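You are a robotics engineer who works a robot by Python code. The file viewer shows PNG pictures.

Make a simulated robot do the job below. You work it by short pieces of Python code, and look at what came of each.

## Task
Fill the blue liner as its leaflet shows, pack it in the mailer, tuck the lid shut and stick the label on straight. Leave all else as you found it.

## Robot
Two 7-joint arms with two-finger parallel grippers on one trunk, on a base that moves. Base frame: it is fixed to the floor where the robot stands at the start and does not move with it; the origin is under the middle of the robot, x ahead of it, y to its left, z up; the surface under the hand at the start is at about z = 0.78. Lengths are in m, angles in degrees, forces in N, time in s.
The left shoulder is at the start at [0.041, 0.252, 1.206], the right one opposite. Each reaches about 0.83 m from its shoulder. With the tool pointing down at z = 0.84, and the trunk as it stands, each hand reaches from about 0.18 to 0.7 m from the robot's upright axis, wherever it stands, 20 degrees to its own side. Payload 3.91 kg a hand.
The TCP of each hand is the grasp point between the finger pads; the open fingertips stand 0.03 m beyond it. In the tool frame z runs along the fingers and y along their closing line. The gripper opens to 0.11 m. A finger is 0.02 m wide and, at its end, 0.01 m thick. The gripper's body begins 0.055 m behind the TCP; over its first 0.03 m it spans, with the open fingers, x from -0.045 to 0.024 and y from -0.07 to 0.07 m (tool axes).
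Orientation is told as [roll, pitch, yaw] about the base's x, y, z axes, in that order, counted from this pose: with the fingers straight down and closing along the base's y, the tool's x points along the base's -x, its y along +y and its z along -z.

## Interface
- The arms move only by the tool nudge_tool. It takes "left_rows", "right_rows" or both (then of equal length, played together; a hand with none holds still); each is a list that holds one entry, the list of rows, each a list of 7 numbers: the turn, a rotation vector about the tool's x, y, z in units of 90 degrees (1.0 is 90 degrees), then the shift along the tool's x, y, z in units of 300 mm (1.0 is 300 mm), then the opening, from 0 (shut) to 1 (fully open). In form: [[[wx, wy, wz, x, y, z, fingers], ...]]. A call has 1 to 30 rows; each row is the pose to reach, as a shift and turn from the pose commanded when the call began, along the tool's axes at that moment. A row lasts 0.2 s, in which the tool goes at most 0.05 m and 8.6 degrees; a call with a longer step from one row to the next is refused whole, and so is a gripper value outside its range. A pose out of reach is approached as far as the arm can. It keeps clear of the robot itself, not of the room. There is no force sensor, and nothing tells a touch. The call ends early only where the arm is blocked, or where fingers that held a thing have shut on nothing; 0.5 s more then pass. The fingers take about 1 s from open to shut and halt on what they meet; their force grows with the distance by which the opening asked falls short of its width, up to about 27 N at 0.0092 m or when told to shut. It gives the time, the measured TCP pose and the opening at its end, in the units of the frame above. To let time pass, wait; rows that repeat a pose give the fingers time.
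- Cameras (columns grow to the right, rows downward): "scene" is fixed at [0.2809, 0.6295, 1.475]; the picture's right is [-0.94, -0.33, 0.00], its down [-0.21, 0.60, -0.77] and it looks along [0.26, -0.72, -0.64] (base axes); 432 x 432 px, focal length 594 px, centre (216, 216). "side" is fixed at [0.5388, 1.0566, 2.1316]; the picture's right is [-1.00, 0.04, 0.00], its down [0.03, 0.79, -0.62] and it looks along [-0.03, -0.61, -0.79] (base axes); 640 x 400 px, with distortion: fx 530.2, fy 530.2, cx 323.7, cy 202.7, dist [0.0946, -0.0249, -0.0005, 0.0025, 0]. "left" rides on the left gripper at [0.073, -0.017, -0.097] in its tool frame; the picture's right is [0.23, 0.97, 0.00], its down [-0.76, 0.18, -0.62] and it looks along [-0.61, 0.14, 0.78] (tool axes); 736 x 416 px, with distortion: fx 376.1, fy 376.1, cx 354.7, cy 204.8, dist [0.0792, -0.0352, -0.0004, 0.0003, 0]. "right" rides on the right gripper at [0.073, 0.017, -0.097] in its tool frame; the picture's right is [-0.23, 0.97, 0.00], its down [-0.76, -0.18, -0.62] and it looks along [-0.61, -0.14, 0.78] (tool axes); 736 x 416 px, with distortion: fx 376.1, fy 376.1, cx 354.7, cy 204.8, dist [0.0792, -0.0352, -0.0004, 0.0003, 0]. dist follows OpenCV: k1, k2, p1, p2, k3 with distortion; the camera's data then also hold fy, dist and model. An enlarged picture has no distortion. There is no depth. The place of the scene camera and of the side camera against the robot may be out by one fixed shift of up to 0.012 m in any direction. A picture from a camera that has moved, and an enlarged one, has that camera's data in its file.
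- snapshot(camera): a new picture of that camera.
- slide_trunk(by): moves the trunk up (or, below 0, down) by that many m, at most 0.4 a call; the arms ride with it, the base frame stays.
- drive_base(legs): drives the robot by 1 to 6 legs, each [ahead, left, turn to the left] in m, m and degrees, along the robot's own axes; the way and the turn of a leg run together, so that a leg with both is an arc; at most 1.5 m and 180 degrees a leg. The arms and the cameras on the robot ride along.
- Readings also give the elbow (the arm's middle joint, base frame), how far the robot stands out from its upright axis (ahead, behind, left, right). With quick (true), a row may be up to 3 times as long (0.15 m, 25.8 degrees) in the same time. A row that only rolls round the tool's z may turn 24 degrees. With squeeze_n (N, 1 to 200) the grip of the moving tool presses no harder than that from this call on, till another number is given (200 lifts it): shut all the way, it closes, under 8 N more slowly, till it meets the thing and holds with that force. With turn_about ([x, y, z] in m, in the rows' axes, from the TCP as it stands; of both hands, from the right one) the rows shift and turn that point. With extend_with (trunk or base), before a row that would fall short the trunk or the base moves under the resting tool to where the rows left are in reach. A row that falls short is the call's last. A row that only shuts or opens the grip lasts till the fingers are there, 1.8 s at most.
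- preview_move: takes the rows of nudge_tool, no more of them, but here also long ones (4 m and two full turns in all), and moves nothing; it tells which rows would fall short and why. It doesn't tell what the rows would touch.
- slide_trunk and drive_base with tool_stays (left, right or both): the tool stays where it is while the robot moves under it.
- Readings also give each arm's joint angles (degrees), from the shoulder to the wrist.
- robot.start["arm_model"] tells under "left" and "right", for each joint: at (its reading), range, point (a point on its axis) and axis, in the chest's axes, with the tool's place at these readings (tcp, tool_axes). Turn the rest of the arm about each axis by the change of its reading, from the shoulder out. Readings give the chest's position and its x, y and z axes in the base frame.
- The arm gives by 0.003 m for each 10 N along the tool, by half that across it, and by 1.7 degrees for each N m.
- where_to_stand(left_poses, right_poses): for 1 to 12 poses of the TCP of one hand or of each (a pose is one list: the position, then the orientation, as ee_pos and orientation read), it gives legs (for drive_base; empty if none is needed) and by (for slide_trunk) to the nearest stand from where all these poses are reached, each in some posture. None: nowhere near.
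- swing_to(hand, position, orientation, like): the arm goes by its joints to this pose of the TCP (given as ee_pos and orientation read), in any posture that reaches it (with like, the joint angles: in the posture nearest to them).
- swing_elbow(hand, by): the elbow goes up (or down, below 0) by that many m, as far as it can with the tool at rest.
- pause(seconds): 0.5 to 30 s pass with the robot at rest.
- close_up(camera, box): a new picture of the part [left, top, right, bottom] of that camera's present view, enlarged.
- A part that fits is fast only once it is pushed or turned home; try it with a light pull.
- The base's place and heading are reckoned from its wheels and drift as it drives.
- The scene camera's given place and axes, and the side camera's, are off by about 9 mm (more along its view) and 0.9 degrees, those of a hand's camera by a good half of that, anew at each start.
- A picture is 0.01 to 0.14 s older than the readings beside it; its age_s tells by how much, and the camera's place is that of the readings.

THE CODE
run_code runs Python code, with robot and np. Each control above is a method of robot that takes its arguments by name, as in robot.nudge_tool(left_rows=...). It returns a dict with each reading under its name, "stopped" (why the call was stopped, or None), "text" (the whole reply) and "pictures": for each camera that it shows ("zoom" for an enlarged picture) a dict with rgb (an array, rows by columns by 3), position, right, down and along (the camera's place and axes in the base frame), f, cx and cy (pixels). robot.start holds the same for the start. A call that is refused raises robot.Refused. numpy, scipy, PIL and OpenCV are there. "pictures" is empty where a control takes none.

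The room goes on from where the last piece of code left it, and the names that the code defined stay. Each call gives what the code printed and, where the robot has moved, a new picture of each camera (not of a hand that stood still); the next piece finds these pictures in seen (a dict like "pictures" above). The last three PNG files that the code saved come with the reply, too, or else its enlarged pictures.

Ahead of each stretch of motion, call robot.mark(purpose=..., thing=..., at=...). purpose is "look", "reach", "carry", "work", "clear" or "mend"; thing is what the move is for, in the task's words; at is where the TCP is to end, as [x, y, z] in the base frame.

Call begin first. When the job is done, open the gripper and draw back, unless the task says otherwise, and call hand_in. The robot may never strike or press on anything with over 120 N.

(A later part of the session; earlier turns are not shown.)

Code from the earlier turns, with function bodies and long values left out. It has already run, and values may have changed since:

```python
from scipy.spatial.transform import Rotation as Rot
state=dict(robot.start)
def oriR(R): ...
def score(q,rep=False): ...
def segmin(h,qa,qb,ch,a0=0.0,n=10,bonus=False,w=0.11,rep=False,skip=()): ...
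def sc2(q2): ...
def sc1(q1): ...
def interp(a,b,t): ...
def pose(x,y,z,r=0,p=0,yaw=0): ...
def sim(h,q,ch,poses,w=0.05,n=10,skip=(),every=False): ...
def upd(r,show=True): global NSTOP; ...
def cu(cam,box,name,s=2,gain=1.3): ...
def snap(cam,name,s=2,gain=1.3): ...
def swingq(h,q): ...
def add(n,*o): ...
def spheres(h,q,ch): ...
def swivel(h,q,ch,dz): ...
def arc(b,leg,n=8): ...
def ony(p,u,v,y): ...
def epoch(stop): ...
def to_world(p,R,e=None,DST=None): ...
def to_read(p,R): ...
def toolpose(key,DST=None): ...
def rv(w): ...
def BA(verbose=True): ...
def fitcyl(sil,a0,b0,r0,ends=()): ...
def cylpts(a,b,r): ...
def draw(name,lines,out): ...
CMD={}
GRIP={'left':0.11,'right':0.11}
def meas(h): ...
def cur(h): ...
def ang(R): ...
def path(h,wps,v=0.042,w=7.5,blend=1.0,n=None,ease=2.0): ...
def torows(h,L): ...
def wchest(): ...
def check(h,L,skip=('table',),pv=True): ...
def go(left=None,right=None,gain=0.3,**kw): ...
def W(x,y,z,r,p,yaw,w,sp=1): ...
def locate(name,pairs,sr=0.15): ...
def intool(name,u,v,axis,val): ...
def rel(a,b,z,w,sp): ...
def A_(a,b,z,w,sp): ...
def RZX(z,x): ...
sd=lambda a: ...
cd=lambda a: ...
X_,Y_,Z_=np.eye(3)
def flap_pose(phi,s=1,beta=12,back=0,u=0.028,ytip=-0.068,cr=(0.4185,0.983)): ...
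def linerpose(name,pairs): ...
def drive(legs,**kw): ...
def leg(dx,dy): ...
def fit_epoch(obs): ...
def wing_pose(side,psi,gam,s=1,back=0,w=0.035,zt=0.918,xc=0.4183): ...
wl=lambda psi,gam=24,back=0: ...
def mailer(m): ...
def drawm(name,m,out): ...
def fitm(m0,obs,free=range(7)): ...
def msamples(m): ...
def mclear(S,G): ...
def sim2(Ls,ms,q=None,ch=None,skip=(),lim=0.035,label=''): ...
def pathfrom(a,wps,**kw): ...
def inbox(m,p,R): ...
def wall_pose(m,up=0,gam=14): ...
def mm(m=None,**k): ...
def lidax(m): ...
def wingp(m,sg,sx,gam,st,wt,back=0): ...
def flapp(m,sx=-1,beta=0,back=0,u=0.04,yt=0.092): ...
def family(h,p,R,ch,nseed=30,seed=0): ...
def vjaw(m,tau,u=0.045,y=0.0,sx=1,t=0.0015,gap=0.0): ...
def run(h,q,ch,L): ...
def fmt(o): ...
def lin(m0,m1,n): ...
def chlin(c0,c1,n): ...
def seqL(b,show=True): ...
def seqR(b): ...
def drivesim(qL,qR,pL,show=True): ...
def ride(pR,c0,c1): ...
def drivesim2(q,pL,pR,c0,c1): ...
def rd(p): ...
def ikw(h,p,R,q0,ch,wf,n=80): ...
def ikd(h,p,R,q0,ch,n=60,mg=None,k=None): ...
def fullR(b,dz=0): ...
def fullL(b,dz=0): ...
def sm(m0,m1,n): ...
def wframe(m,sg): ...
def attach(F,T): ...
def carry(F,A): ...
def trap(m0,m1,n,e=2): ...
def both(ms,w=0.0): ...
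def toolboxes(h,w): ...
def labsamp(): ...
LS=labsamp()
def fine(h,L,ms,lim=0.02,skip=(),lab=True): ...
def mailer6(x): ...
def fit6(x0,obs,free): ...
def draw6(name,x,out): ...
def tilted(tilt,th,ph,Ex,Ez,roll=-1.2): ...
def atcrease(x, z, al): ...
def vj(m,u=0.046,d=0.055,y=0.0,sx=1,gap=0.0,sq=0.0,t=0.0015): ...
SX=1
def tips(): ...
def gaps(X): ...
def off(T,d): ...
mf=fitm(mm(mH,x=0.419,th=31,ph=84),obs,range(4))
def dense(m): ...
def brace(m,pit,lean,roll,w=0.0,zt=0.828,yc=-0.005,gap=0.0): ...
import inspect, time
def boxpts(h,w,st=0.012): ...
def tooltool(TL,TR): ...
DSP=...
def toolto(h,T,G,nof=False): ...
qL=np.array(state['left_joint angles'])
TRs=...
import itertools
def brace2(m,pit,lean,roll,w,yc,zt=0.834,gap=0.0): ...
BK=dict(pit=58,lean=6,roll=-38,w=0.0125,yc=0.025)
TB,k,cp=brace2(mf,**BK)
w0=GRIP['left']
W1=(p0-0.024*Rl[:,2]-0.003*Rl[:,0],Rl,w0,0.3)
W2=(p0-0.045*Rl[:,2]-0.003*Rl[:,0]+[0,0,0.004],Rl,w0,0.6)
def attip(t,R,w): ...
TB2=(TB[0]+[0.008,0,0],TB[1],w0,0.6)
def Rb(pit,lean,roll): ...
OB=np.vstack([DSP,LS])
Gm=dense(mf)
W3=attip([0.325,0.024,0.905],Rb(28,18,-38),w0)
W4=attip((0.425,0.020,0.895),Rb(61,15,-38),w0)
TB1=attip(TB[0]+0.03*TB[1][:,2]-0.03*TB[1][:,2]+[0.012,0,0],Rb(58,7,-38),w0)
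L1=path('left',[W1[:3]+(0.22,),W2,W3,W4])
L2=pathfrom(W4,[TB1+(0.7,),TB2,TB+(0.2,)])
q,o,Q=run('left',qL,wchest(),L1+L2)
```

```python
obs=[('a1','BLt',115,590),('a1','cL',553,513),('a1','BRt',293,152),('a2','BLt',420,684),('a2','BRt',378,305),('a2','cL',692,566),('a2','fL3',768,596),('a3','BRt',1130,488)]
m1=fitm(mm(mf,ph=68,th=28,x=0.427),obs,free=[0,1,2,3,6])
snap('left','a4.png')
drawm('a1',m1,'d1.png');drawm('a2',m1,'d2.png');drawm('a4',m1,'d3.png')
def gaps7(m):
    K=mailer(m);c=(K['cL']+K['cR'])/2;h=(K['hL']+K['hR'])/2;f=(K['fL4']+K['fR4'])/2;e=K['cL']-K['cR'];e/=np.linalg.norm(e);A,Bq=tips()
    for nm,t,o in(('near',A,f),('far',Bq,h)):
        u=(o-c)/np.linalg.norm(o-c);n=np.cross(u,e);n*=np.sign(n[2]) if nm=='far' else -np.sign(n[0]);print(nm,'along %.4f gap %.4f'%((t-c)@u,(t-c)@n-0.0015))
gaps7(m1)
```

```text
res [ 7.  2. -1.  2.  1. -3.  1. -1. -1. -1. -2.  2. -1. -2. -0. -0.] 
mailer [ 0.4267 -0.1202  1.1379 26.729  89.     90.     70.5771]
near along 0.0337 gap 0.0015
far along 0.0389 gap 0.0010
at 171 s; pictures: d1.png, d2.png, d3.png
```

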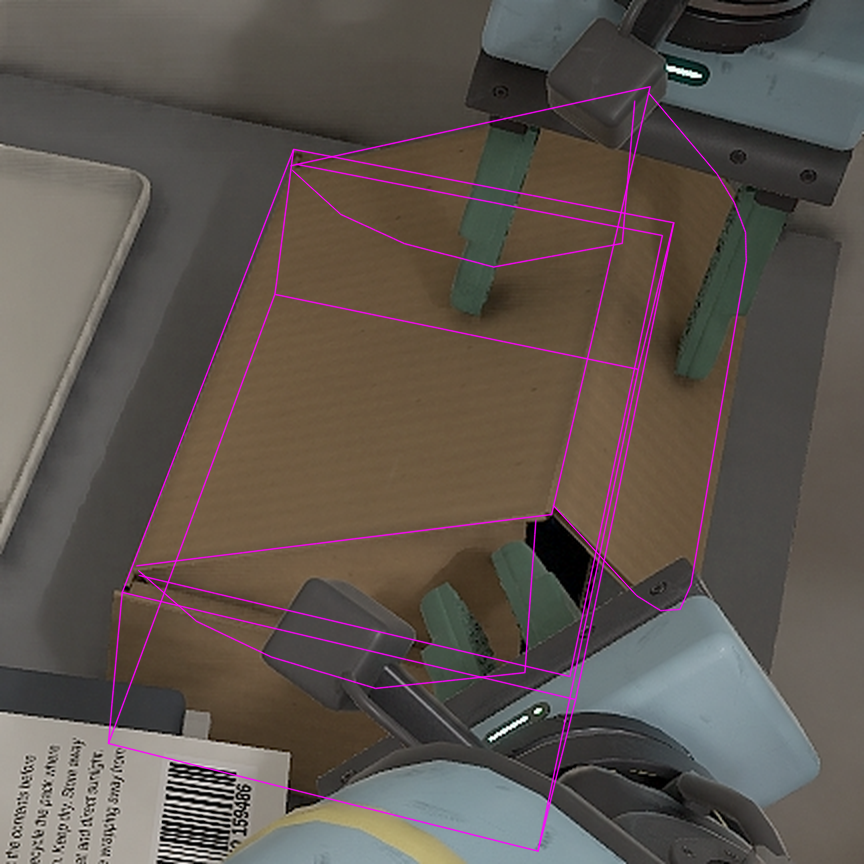

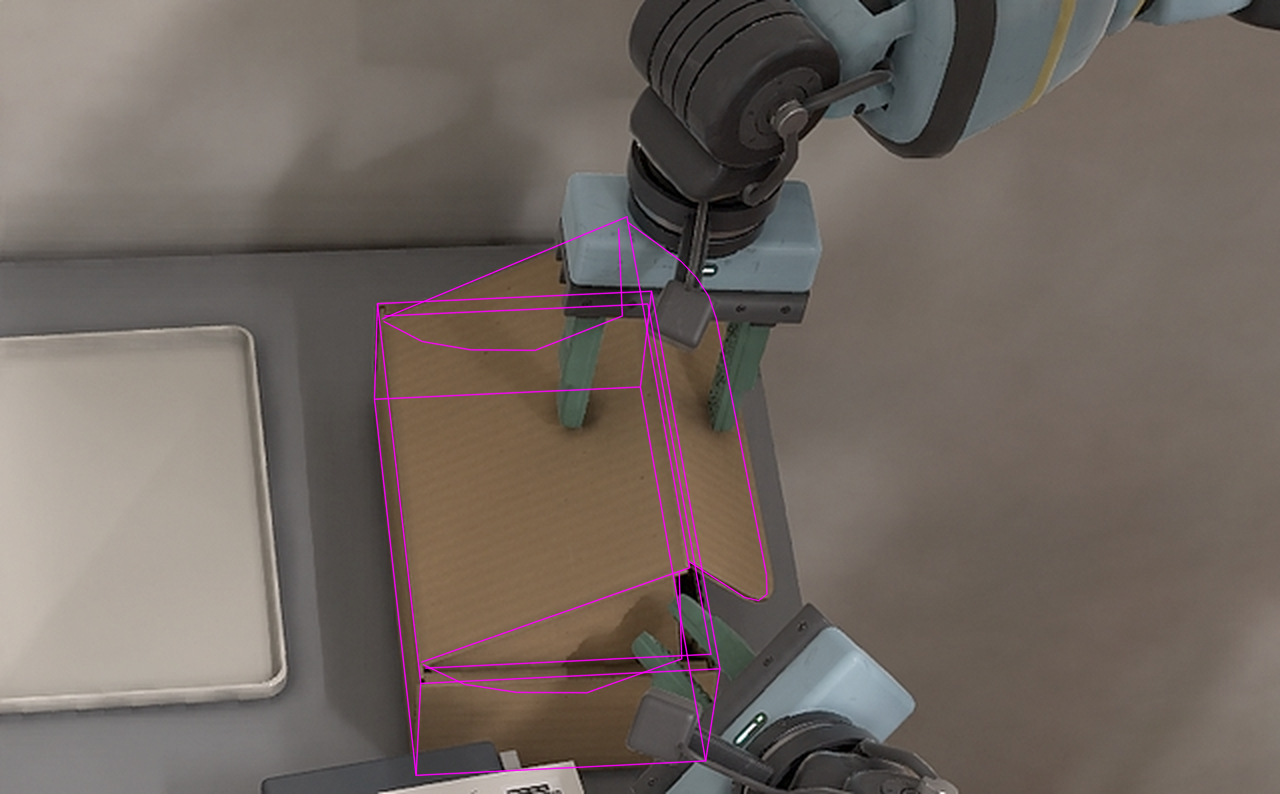

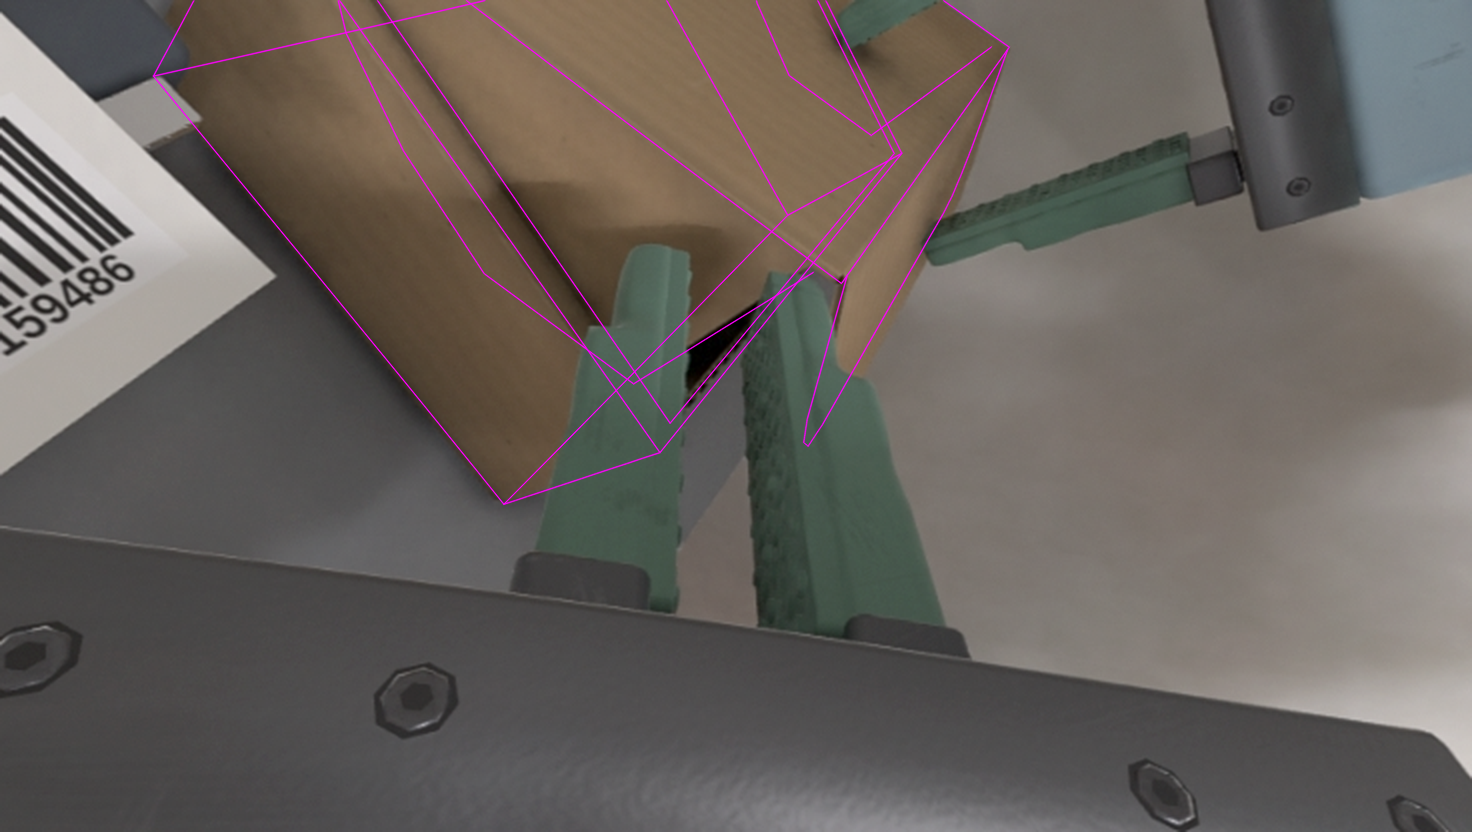

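```python
CMD['right']=meas('right')
m1=mm(m1,x=0.4272,yaw=0.9,th=27.2,ph=69.5)
TB,k,cp=brace2(m1,**BK)
W4=attip((0.425,0.020,0.895),Rb(61,15,-38),w0)
TB1=attip(TB[0]+[0.012,0,0],Rb(58,8,-38),w0);TB2=(TB[0]+[0.009,0,0],TB[1],w0,0.5)
L1=path('left',[W4+(0.8,),TB1+(0.6,),TB2,off(TB,[-0.001,0,0])+(0.12,)])
qL=np.array(state['left_joint angles']);q,o,Q=run('left',qL,wchest(),L1);TRn=cur('right')+(0.0625,);Gm=dense(m1)
tt=min(tooltool(T,TRn)[0] for T in L1);ob=min(toolto('left',T,OB)[0] for T in L1)
print(len(L1),'dq',np.abs(np.diff(Q,axis=0)).max(0).round(0),'J6max',Q[:,5].max().round(0),'J4min',Q[:,3].min(),q.round(0),o,'ob %.3f tt %.3f'%(ob,tt))
print([round(toolto('left',T,Gm)[0],3) for T in L1])
sim2({'left':L1},m1)
r=robot.preview_move(left_rows=[torows('left',L1)]);print(r['text'])
if tt>0.013 and ob>0.012 and r['text'].startswith('every'):
    robot.mark(purpose='reach',thing='back wall of the mailer',at=rd(TB))
    go(left=L1)
    cu('scene',[250,125,432,307],'a1.png');cu('side',[320,80,440,200],'a2.png');snap('left','a3.png')
    print(tips(),state['right_grip_width'])
```

```text
17 dq [ 5.  5.  6. 10. 24.  5. 23.] J6max -20.0 J4min 42.027276739461456 [  98.    1. -112.   44.  107.  -35. -156.] {'e': np.float64(9.048342465921443e-05), 'wall': np.float64(0.27516845982125937), 'torso': np.float64(0.045102397078607956), 'table': np.float64(0.047871995144444075), 'disp': np.float64(0.03195853490257794), 'label': np.float64(0.03455860701450354), 'jl': np.float64(6.960563757430975)} ob 0.022 tt 0.022
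[np.float64(0.02), np.float64(0.019), np.float64(0.018), np.float64(0.019), np.float64(0.022), np.float64(0.026), np.float64(0.032), np.float64(0.034), np.float64(0.029), np.float64(0.024), np.float64(0.021), np.float64(0.016), np.float64(0.011), np.float64(0.008), np.float64(0.004), np.float64(0.0), np.float64(-0.0)]
 left 17 [  98.    1. -112.   44.  107.  -35. -156.] el [0.294 0.281 1.135] e0.000 disp 0.032@4 label 0.035@0 lid 0.004@16 flap 0.023@0 wingL 0.021@1 walls 0.002@16 arms 0.043
every row is in reach
t 175.0 left at [ 0.445  -0.0738  0.8578] [ 21.3  25.1 144.9] dev mm [ 1.2 -0.1 -0.4] [ 0.02 -0.11  0.04] grip 0.0126 q [98.1, 1.2, -113.0, 43.6, 108.3, -34.6, -156.7] el [0.2981, 0.2801, 1.1351] chest [-0.1145, 0.2259, 1.2138]
["left joints allow a turn about the tool's z of: [10.0, -350.0]"]
[array([ 0.2798, -0.1215,  0.8891]), array([ 0.3419, -0.1209,  0.8948])] 0.0624
at 175 s; pictures: scene, left, side, a1.png, a2.png, a3.png
```

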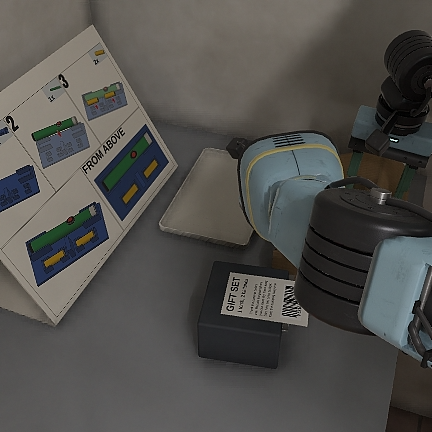

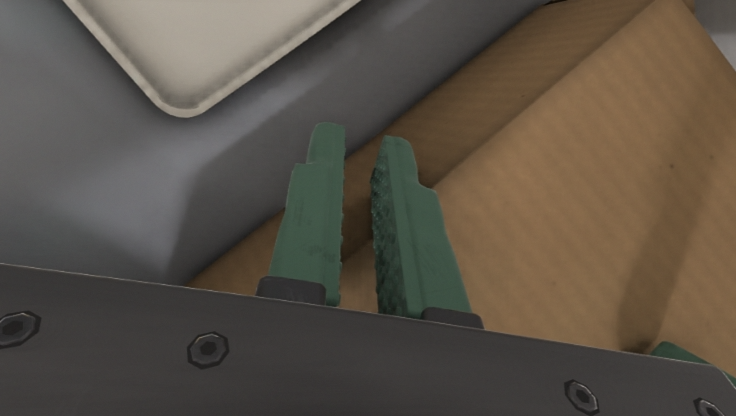

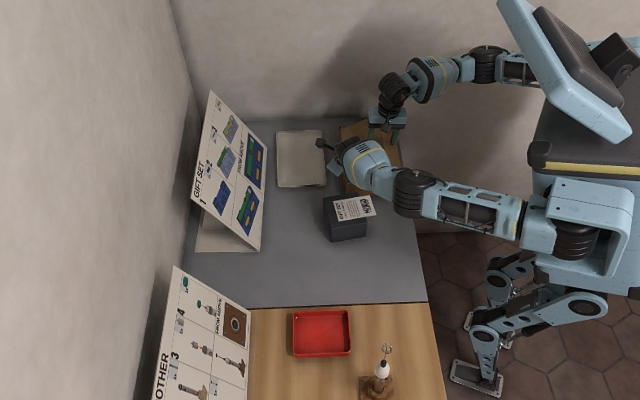

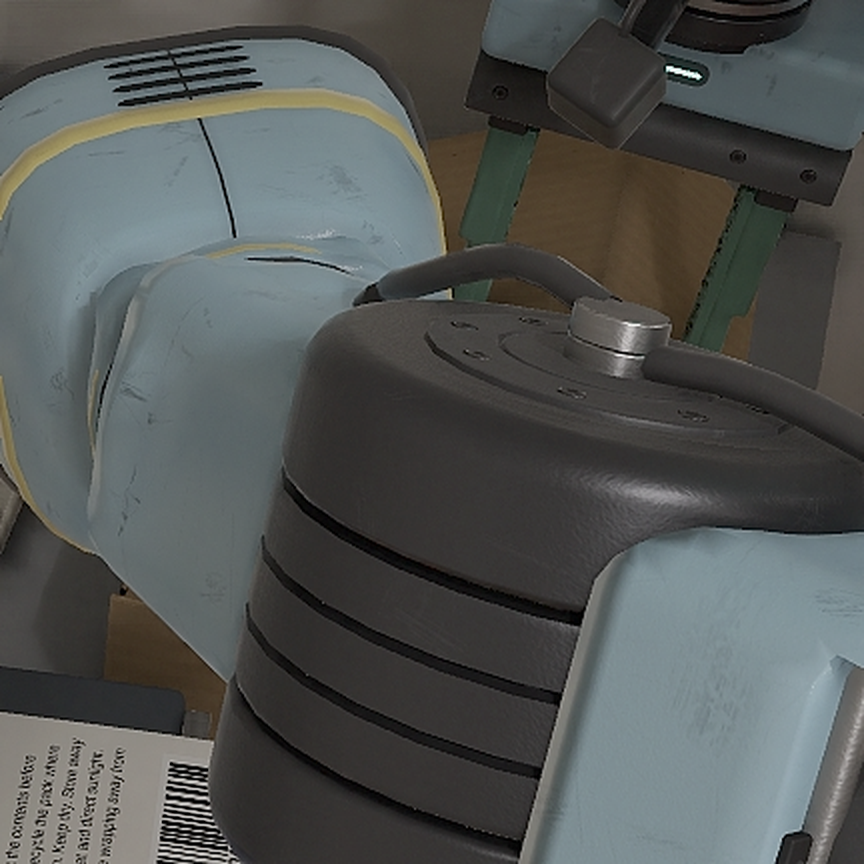

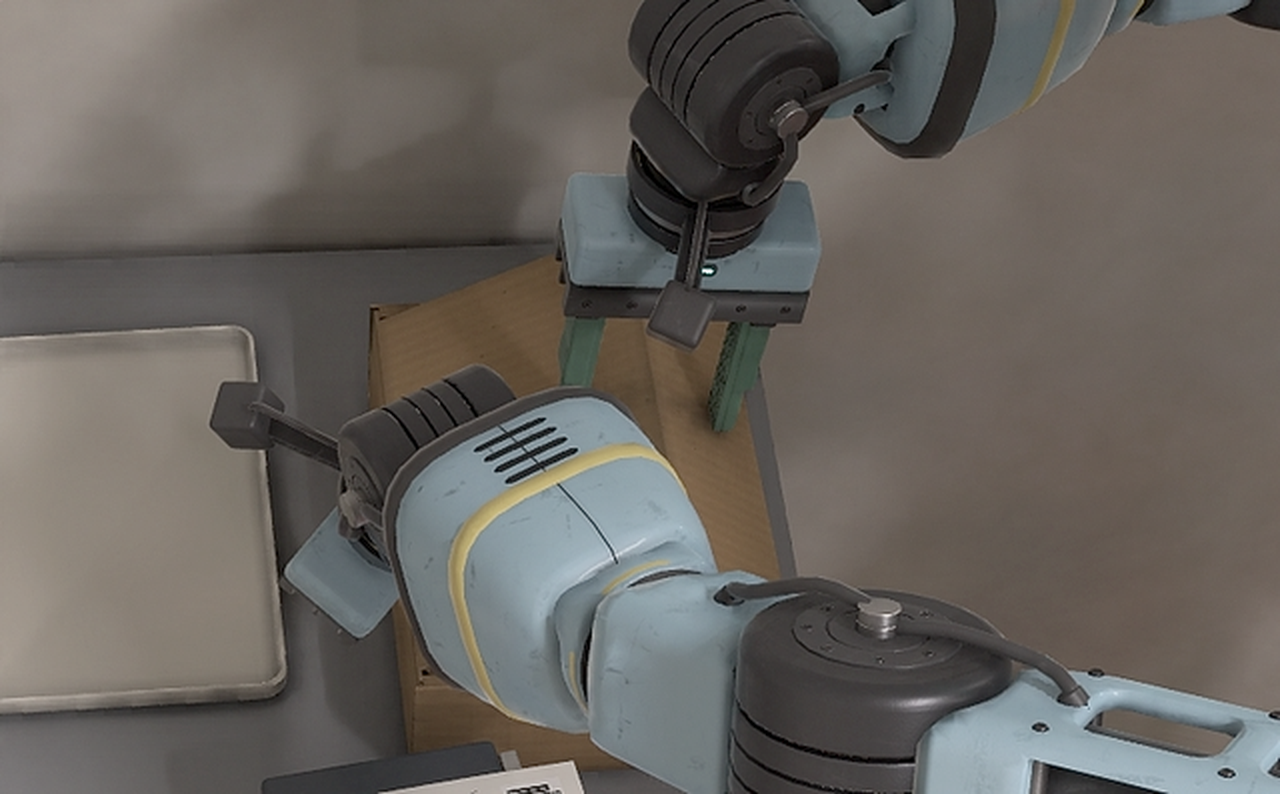

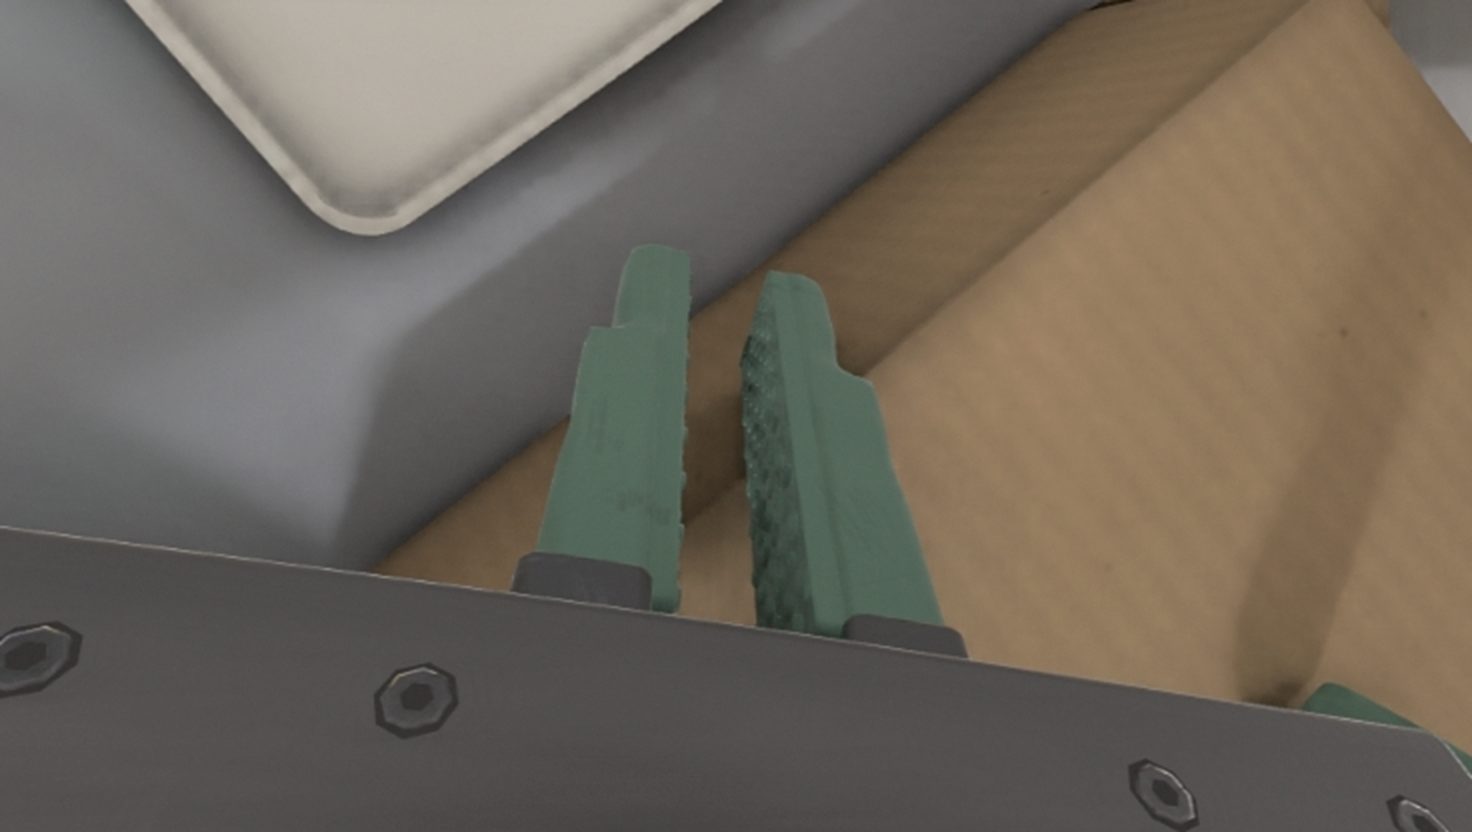

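```python
snap('right','a4.png')
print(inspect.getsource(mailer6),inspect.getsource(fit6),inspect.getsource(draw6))
obs=[('a1','BLt',110,595),('a2','BLt',416,686),('a2','BRt',370,307)]
m2=fitm(m1,obs,free=[0,1,2])
m2=mm(m2,th=26.5,ph=64);gaps7(m2)
drawm('a2',m2,'d1.png');drawm('a3',m2,'d2.png');drawm('a4',m2,'d3.png')
```

```text
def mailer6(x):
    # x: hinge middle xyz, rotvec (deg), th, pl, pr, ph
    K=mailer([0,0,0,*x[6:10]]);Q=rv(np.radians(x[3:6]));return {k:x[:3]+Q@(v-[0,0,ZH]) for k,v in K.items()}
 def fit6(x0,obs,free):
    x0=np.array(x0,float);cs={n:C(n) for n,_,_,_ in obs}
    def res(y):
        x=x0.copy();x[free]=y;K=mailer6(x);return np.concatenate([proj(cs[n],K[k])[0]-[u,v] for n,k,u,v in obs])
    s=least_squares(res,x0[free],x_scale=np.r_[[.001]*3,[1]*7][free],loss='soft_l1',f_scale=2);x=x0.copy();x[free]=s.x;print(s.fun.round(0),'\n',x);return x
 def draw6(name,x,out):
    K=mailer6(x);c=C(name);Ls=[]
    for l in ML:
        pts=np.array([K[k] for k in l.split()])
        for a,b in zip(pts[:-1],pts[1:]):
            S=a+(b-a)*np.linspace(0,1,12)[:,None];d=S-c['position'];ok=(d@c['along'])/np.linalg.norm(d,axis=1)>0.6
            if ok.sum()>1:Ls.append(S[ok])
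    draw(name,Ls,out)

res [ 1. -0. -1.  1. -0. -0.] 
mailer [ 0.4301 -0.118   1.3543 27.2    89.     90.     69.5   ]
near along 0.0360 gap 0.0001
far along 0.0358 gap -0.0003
at 175 s; pictures: d1.png, d2.png, d3.png
```

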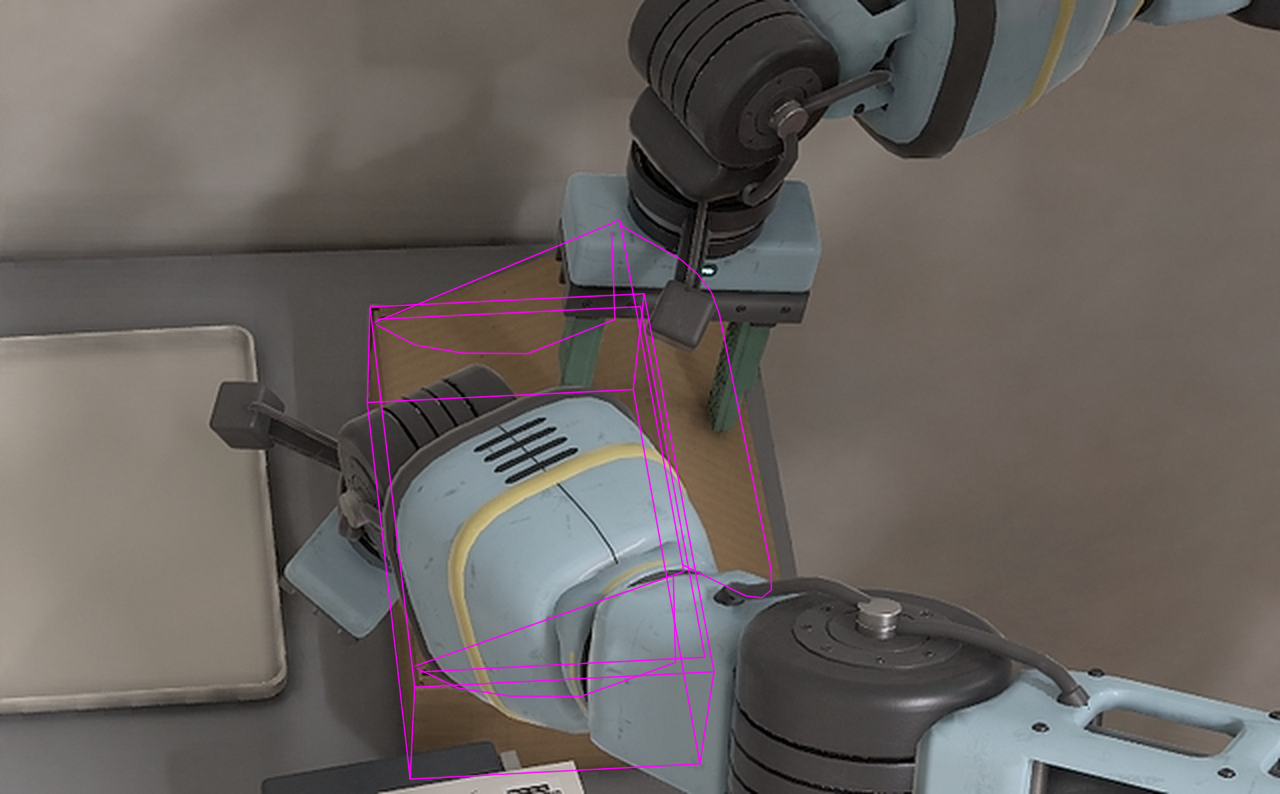

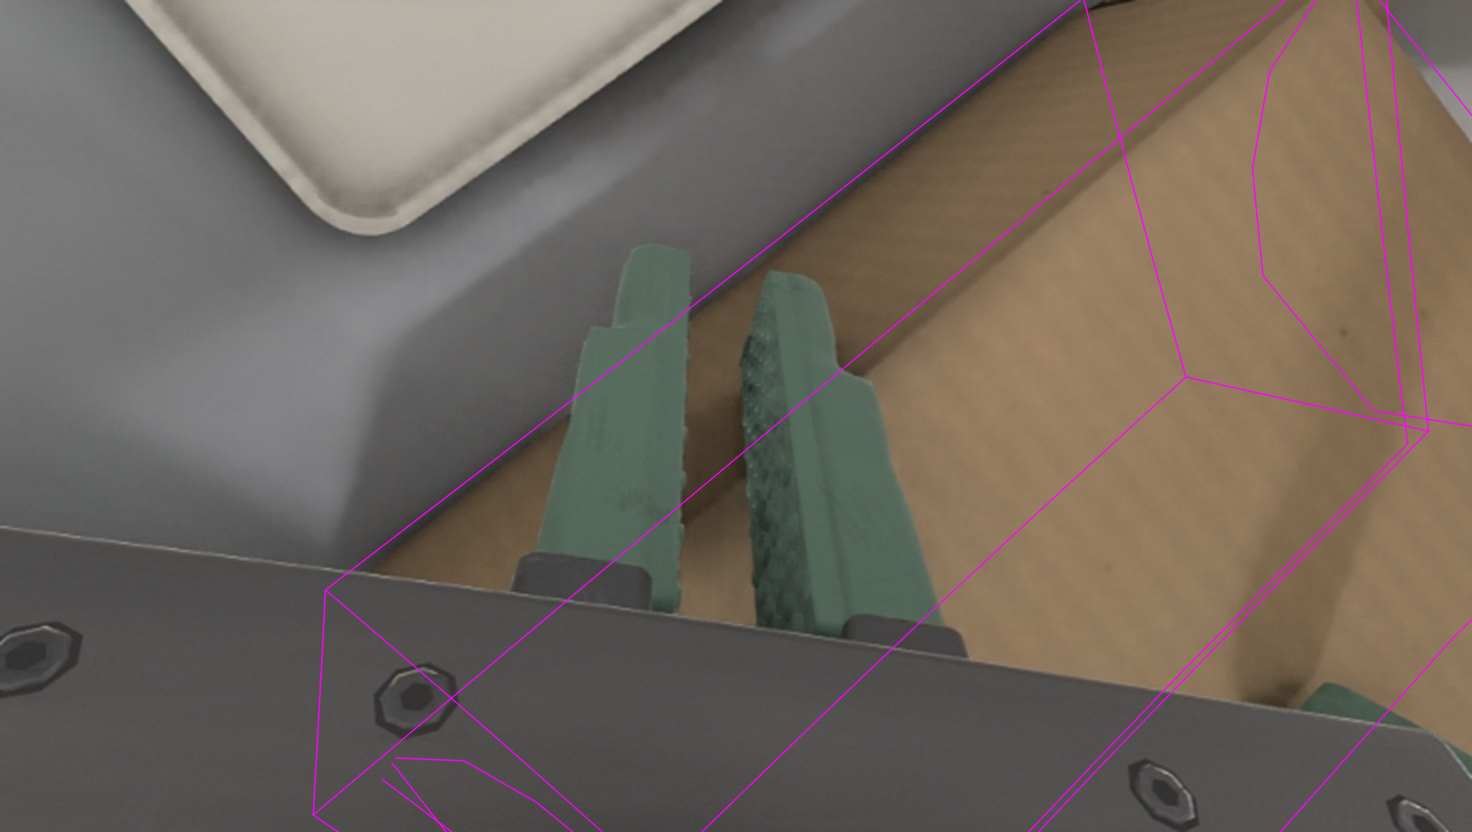

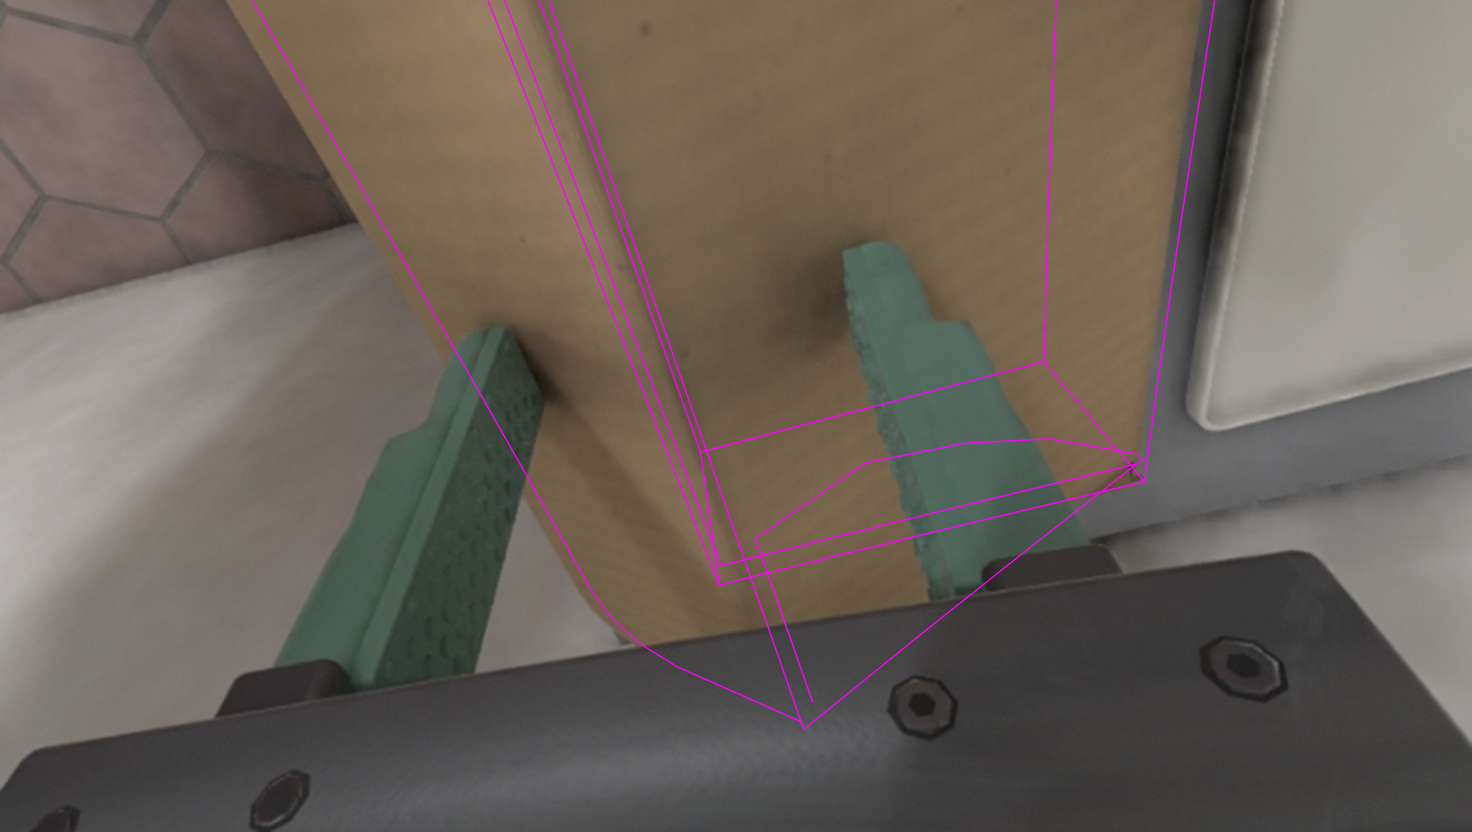

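```python
from scipy.optimize import brentq
def vjw(m,u,w,y=0.0):
    d=brentq(lambda d:vj(m,u=u,d=d)[2]-w,0.015,0.1);return vj(m,u=u,d=d,y=y,sx=SX),d
m2=mm(m2,x=0.4288,y=-0.119,yaw=1.4,th=26.4,ph=65);gaps7(m2)
T0,d0=vjw(m2,0.035,0.0624);c0=cur('right');print(T0[0],oriR(T0[1]),d0,c0[0],oriR(c0[1]))
m3=mm(m2,th=31,ph=107)
ms=trap(m2,m3,12);LR=[]
for i,m in enumerate(ms):
    T,d=vjw(m,0.0355,0.0624,y=-0.0005);f=max(0,1-(i+1)/5)
    LR.append((T[0]+f*(c0[0]-T0[0]),rv(f*Rot.from_matrix(c0[1]@T0[1].T).as_rotvec())@T[1],GRIP['right']))
print(LR[-1][0],oriR(LR[-1][1]),d,GRIP)
TLn=cur('left')+(0.0125,);print('tt',min(tooltool(TLn,T) for T in LR))
qR=np.array(state['right_joint angles']);q,o,Q=run('right',qR,wchest(),LR);print(q.round(0),fmt(o));sim2({'right':LR},ms)
if o['wall']>0.02:
    robot.mark(purpose='work',thing='front flap of the mailer lid',at=rd(LR[-1]))
    go(right=LR,gain=0)
    cu('side',[320,80,440,200],'a2.png');snap('left','a3.png');snap('right','a4.png')
    print(tips(),state['right_grip_width'],state['left_grip_width'],to_world(*meas('left'))[0])
```

```text
near along 0.0347 gap 0.0001
far along 0.0370 gap 0.0005
[ 0.308  -0.122   0.9215] [  5.0816   0.     -88.6   ] 0.03706409927024263 [ 0.308  -0.1211  0.9218] [  5.4364   0.0008 -89.5157]
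[ 0.3321 -0.1219  0.9171] [  4.1079  -0.     -88.6   ] 0.05999232613839247 {'left': np.float64(0.0125), 'right': 0.062, 'tmp': 0.0125}
tt (np.float64(0.01438106773843389), 'body')
[  87.   19.  -71.   73. -114.   90.  -68.] jl 25
 right 12 [  87.   19.  -71.   73. -114.   90.  -68.] el [ 0.025 -0.217  1.097] e0.000 lid 0.001@6 flap -0.000@11 walls 0.034@7 arms 0.030
t 177.6 right at [ 0.3305 -0.1229  0.9173] [  3.5  -0.1 -88.4] dev mm [-1.6 -1.1  0.2] [-0.1   0.62  0.23] grip 0.0632 q [87.0, 19.0, -71.5, 72.2, -114.0, 90.7, -68.9] el [0.026, -0.2171, 1.097] chest [-0.1147, 0.2259, 1.2138]
["right joints allow a turn about the tool's z of: [260.0, -100.0]"]
[array([ 0.3008, -0.1238,  0.8854]), array([ 0.3639, -0.122 ,  0.8892])] 0.0632 0.0124 [ 0.4467 -0.0725  0.8577]
at 178 s; pictures: scene, right, side, a2.png, a3.png, a4.png
```

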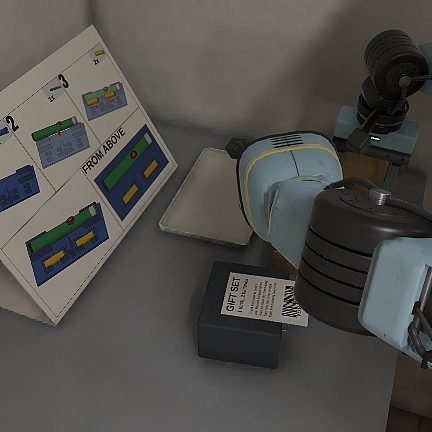

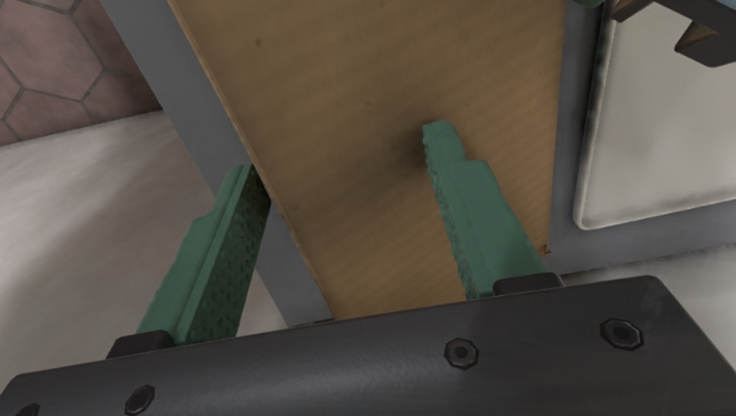

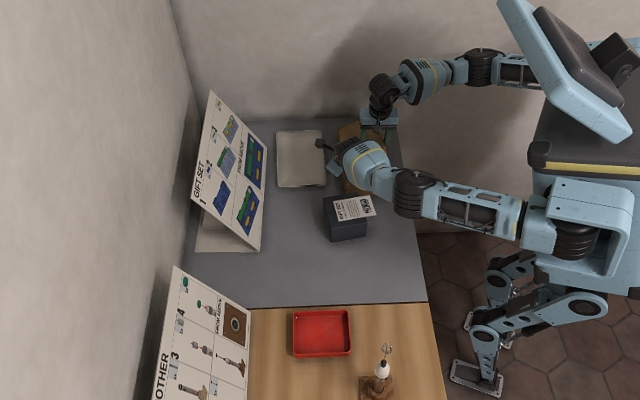

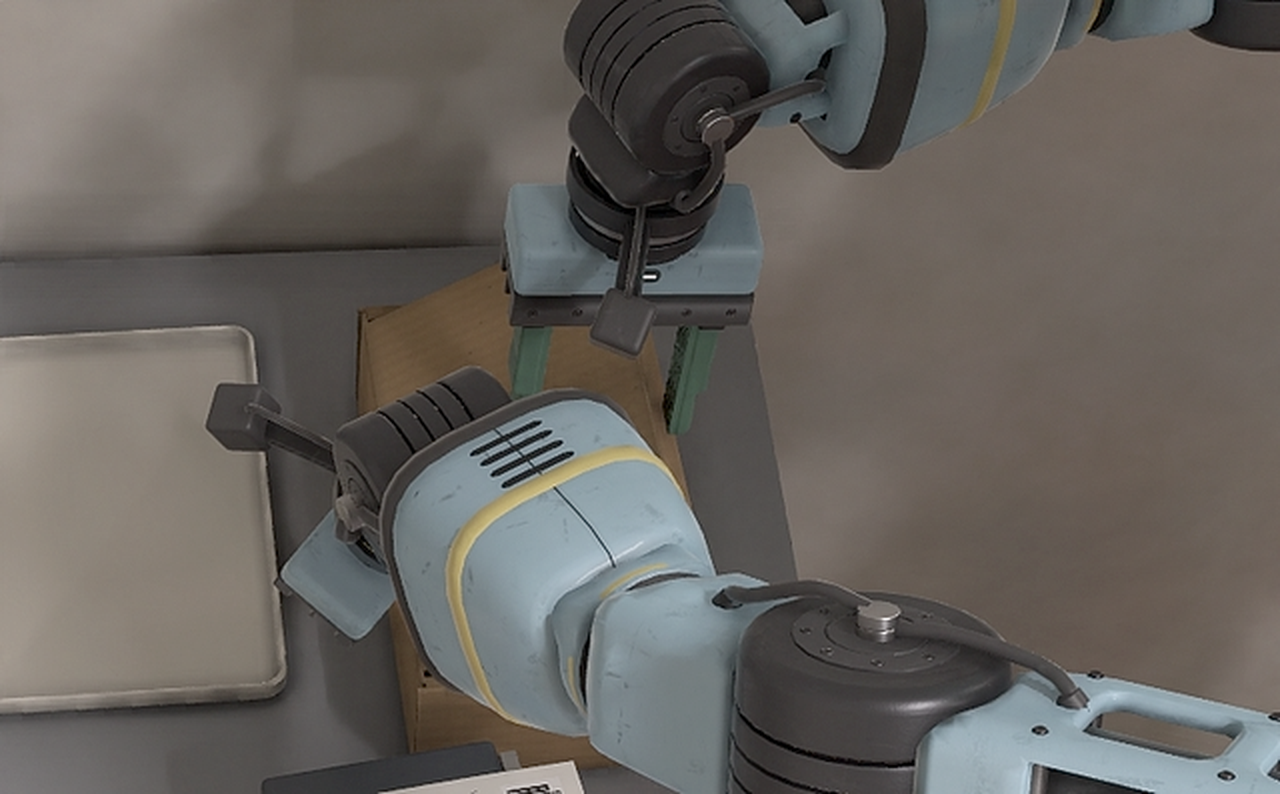

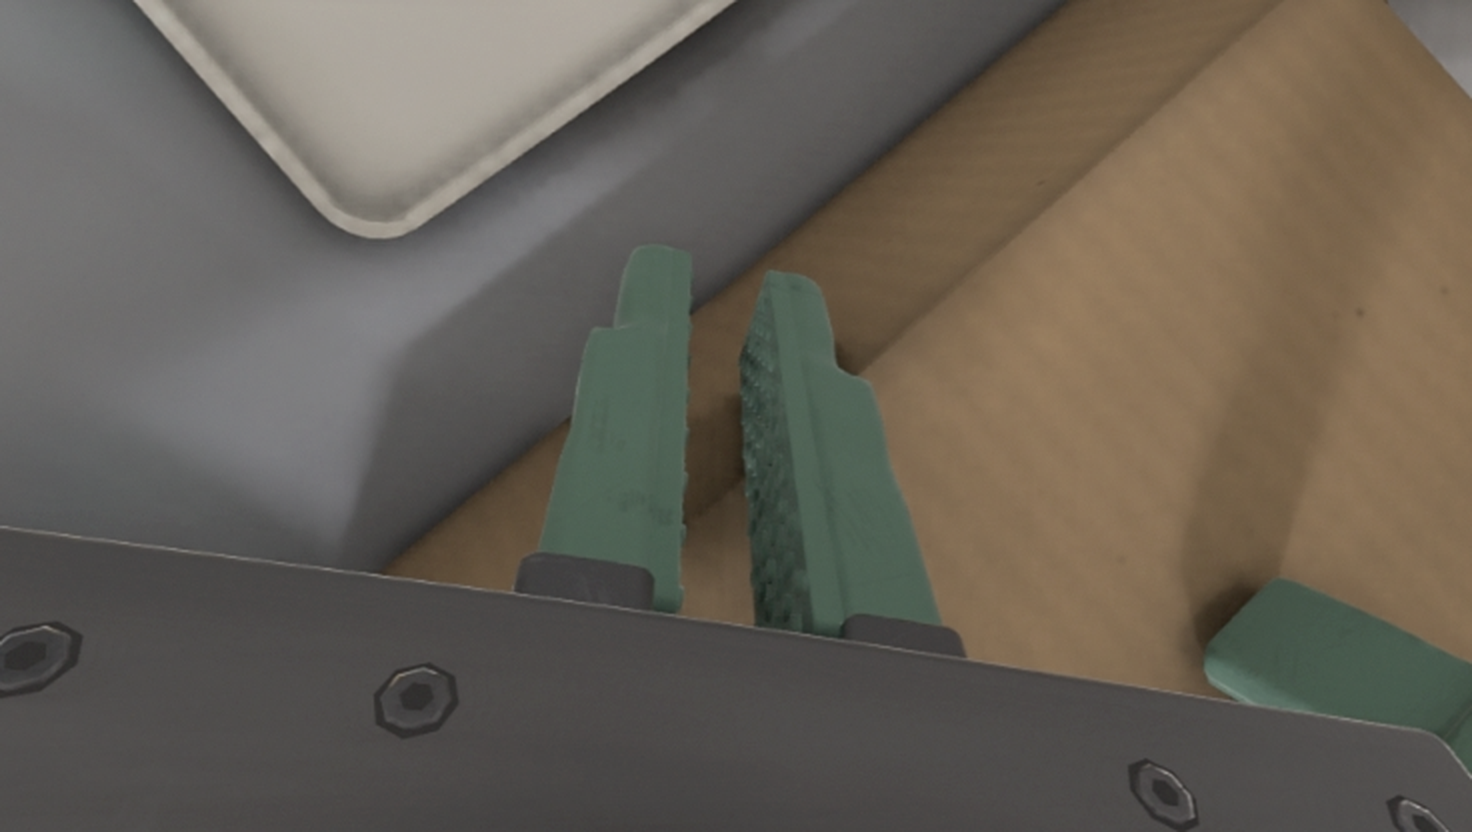

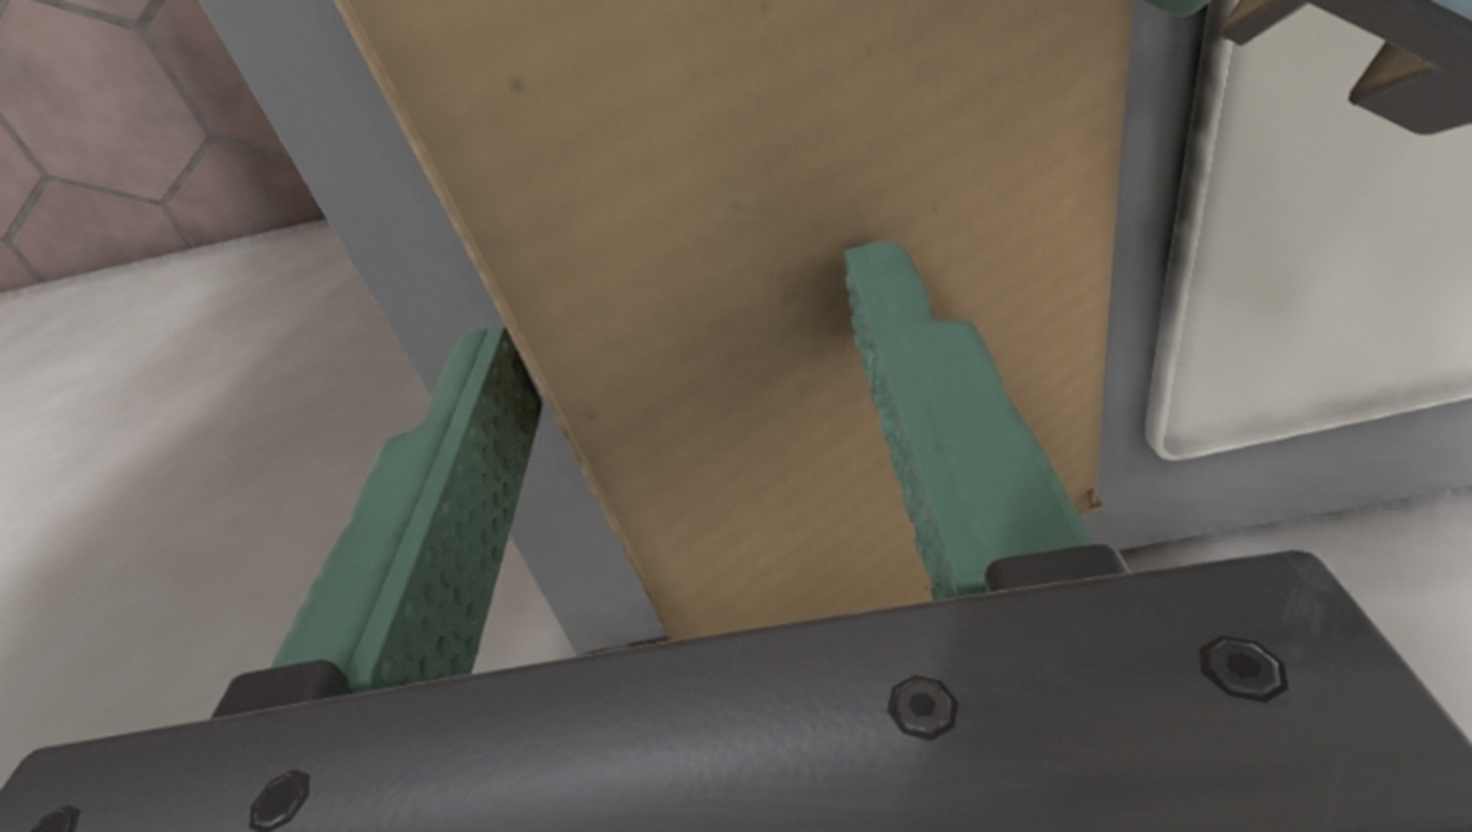

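```python
cu('side',[365,118,415,158],'b1.png',gain=1.6);cu('scene',[365,140,425,200],'b2.png',gain=1.8);cu('right',[150,0,350,330],'b3.png',gain=1.4)
```

```text
at 178 s; pictures: b1.png, b2.png, b3.png
```

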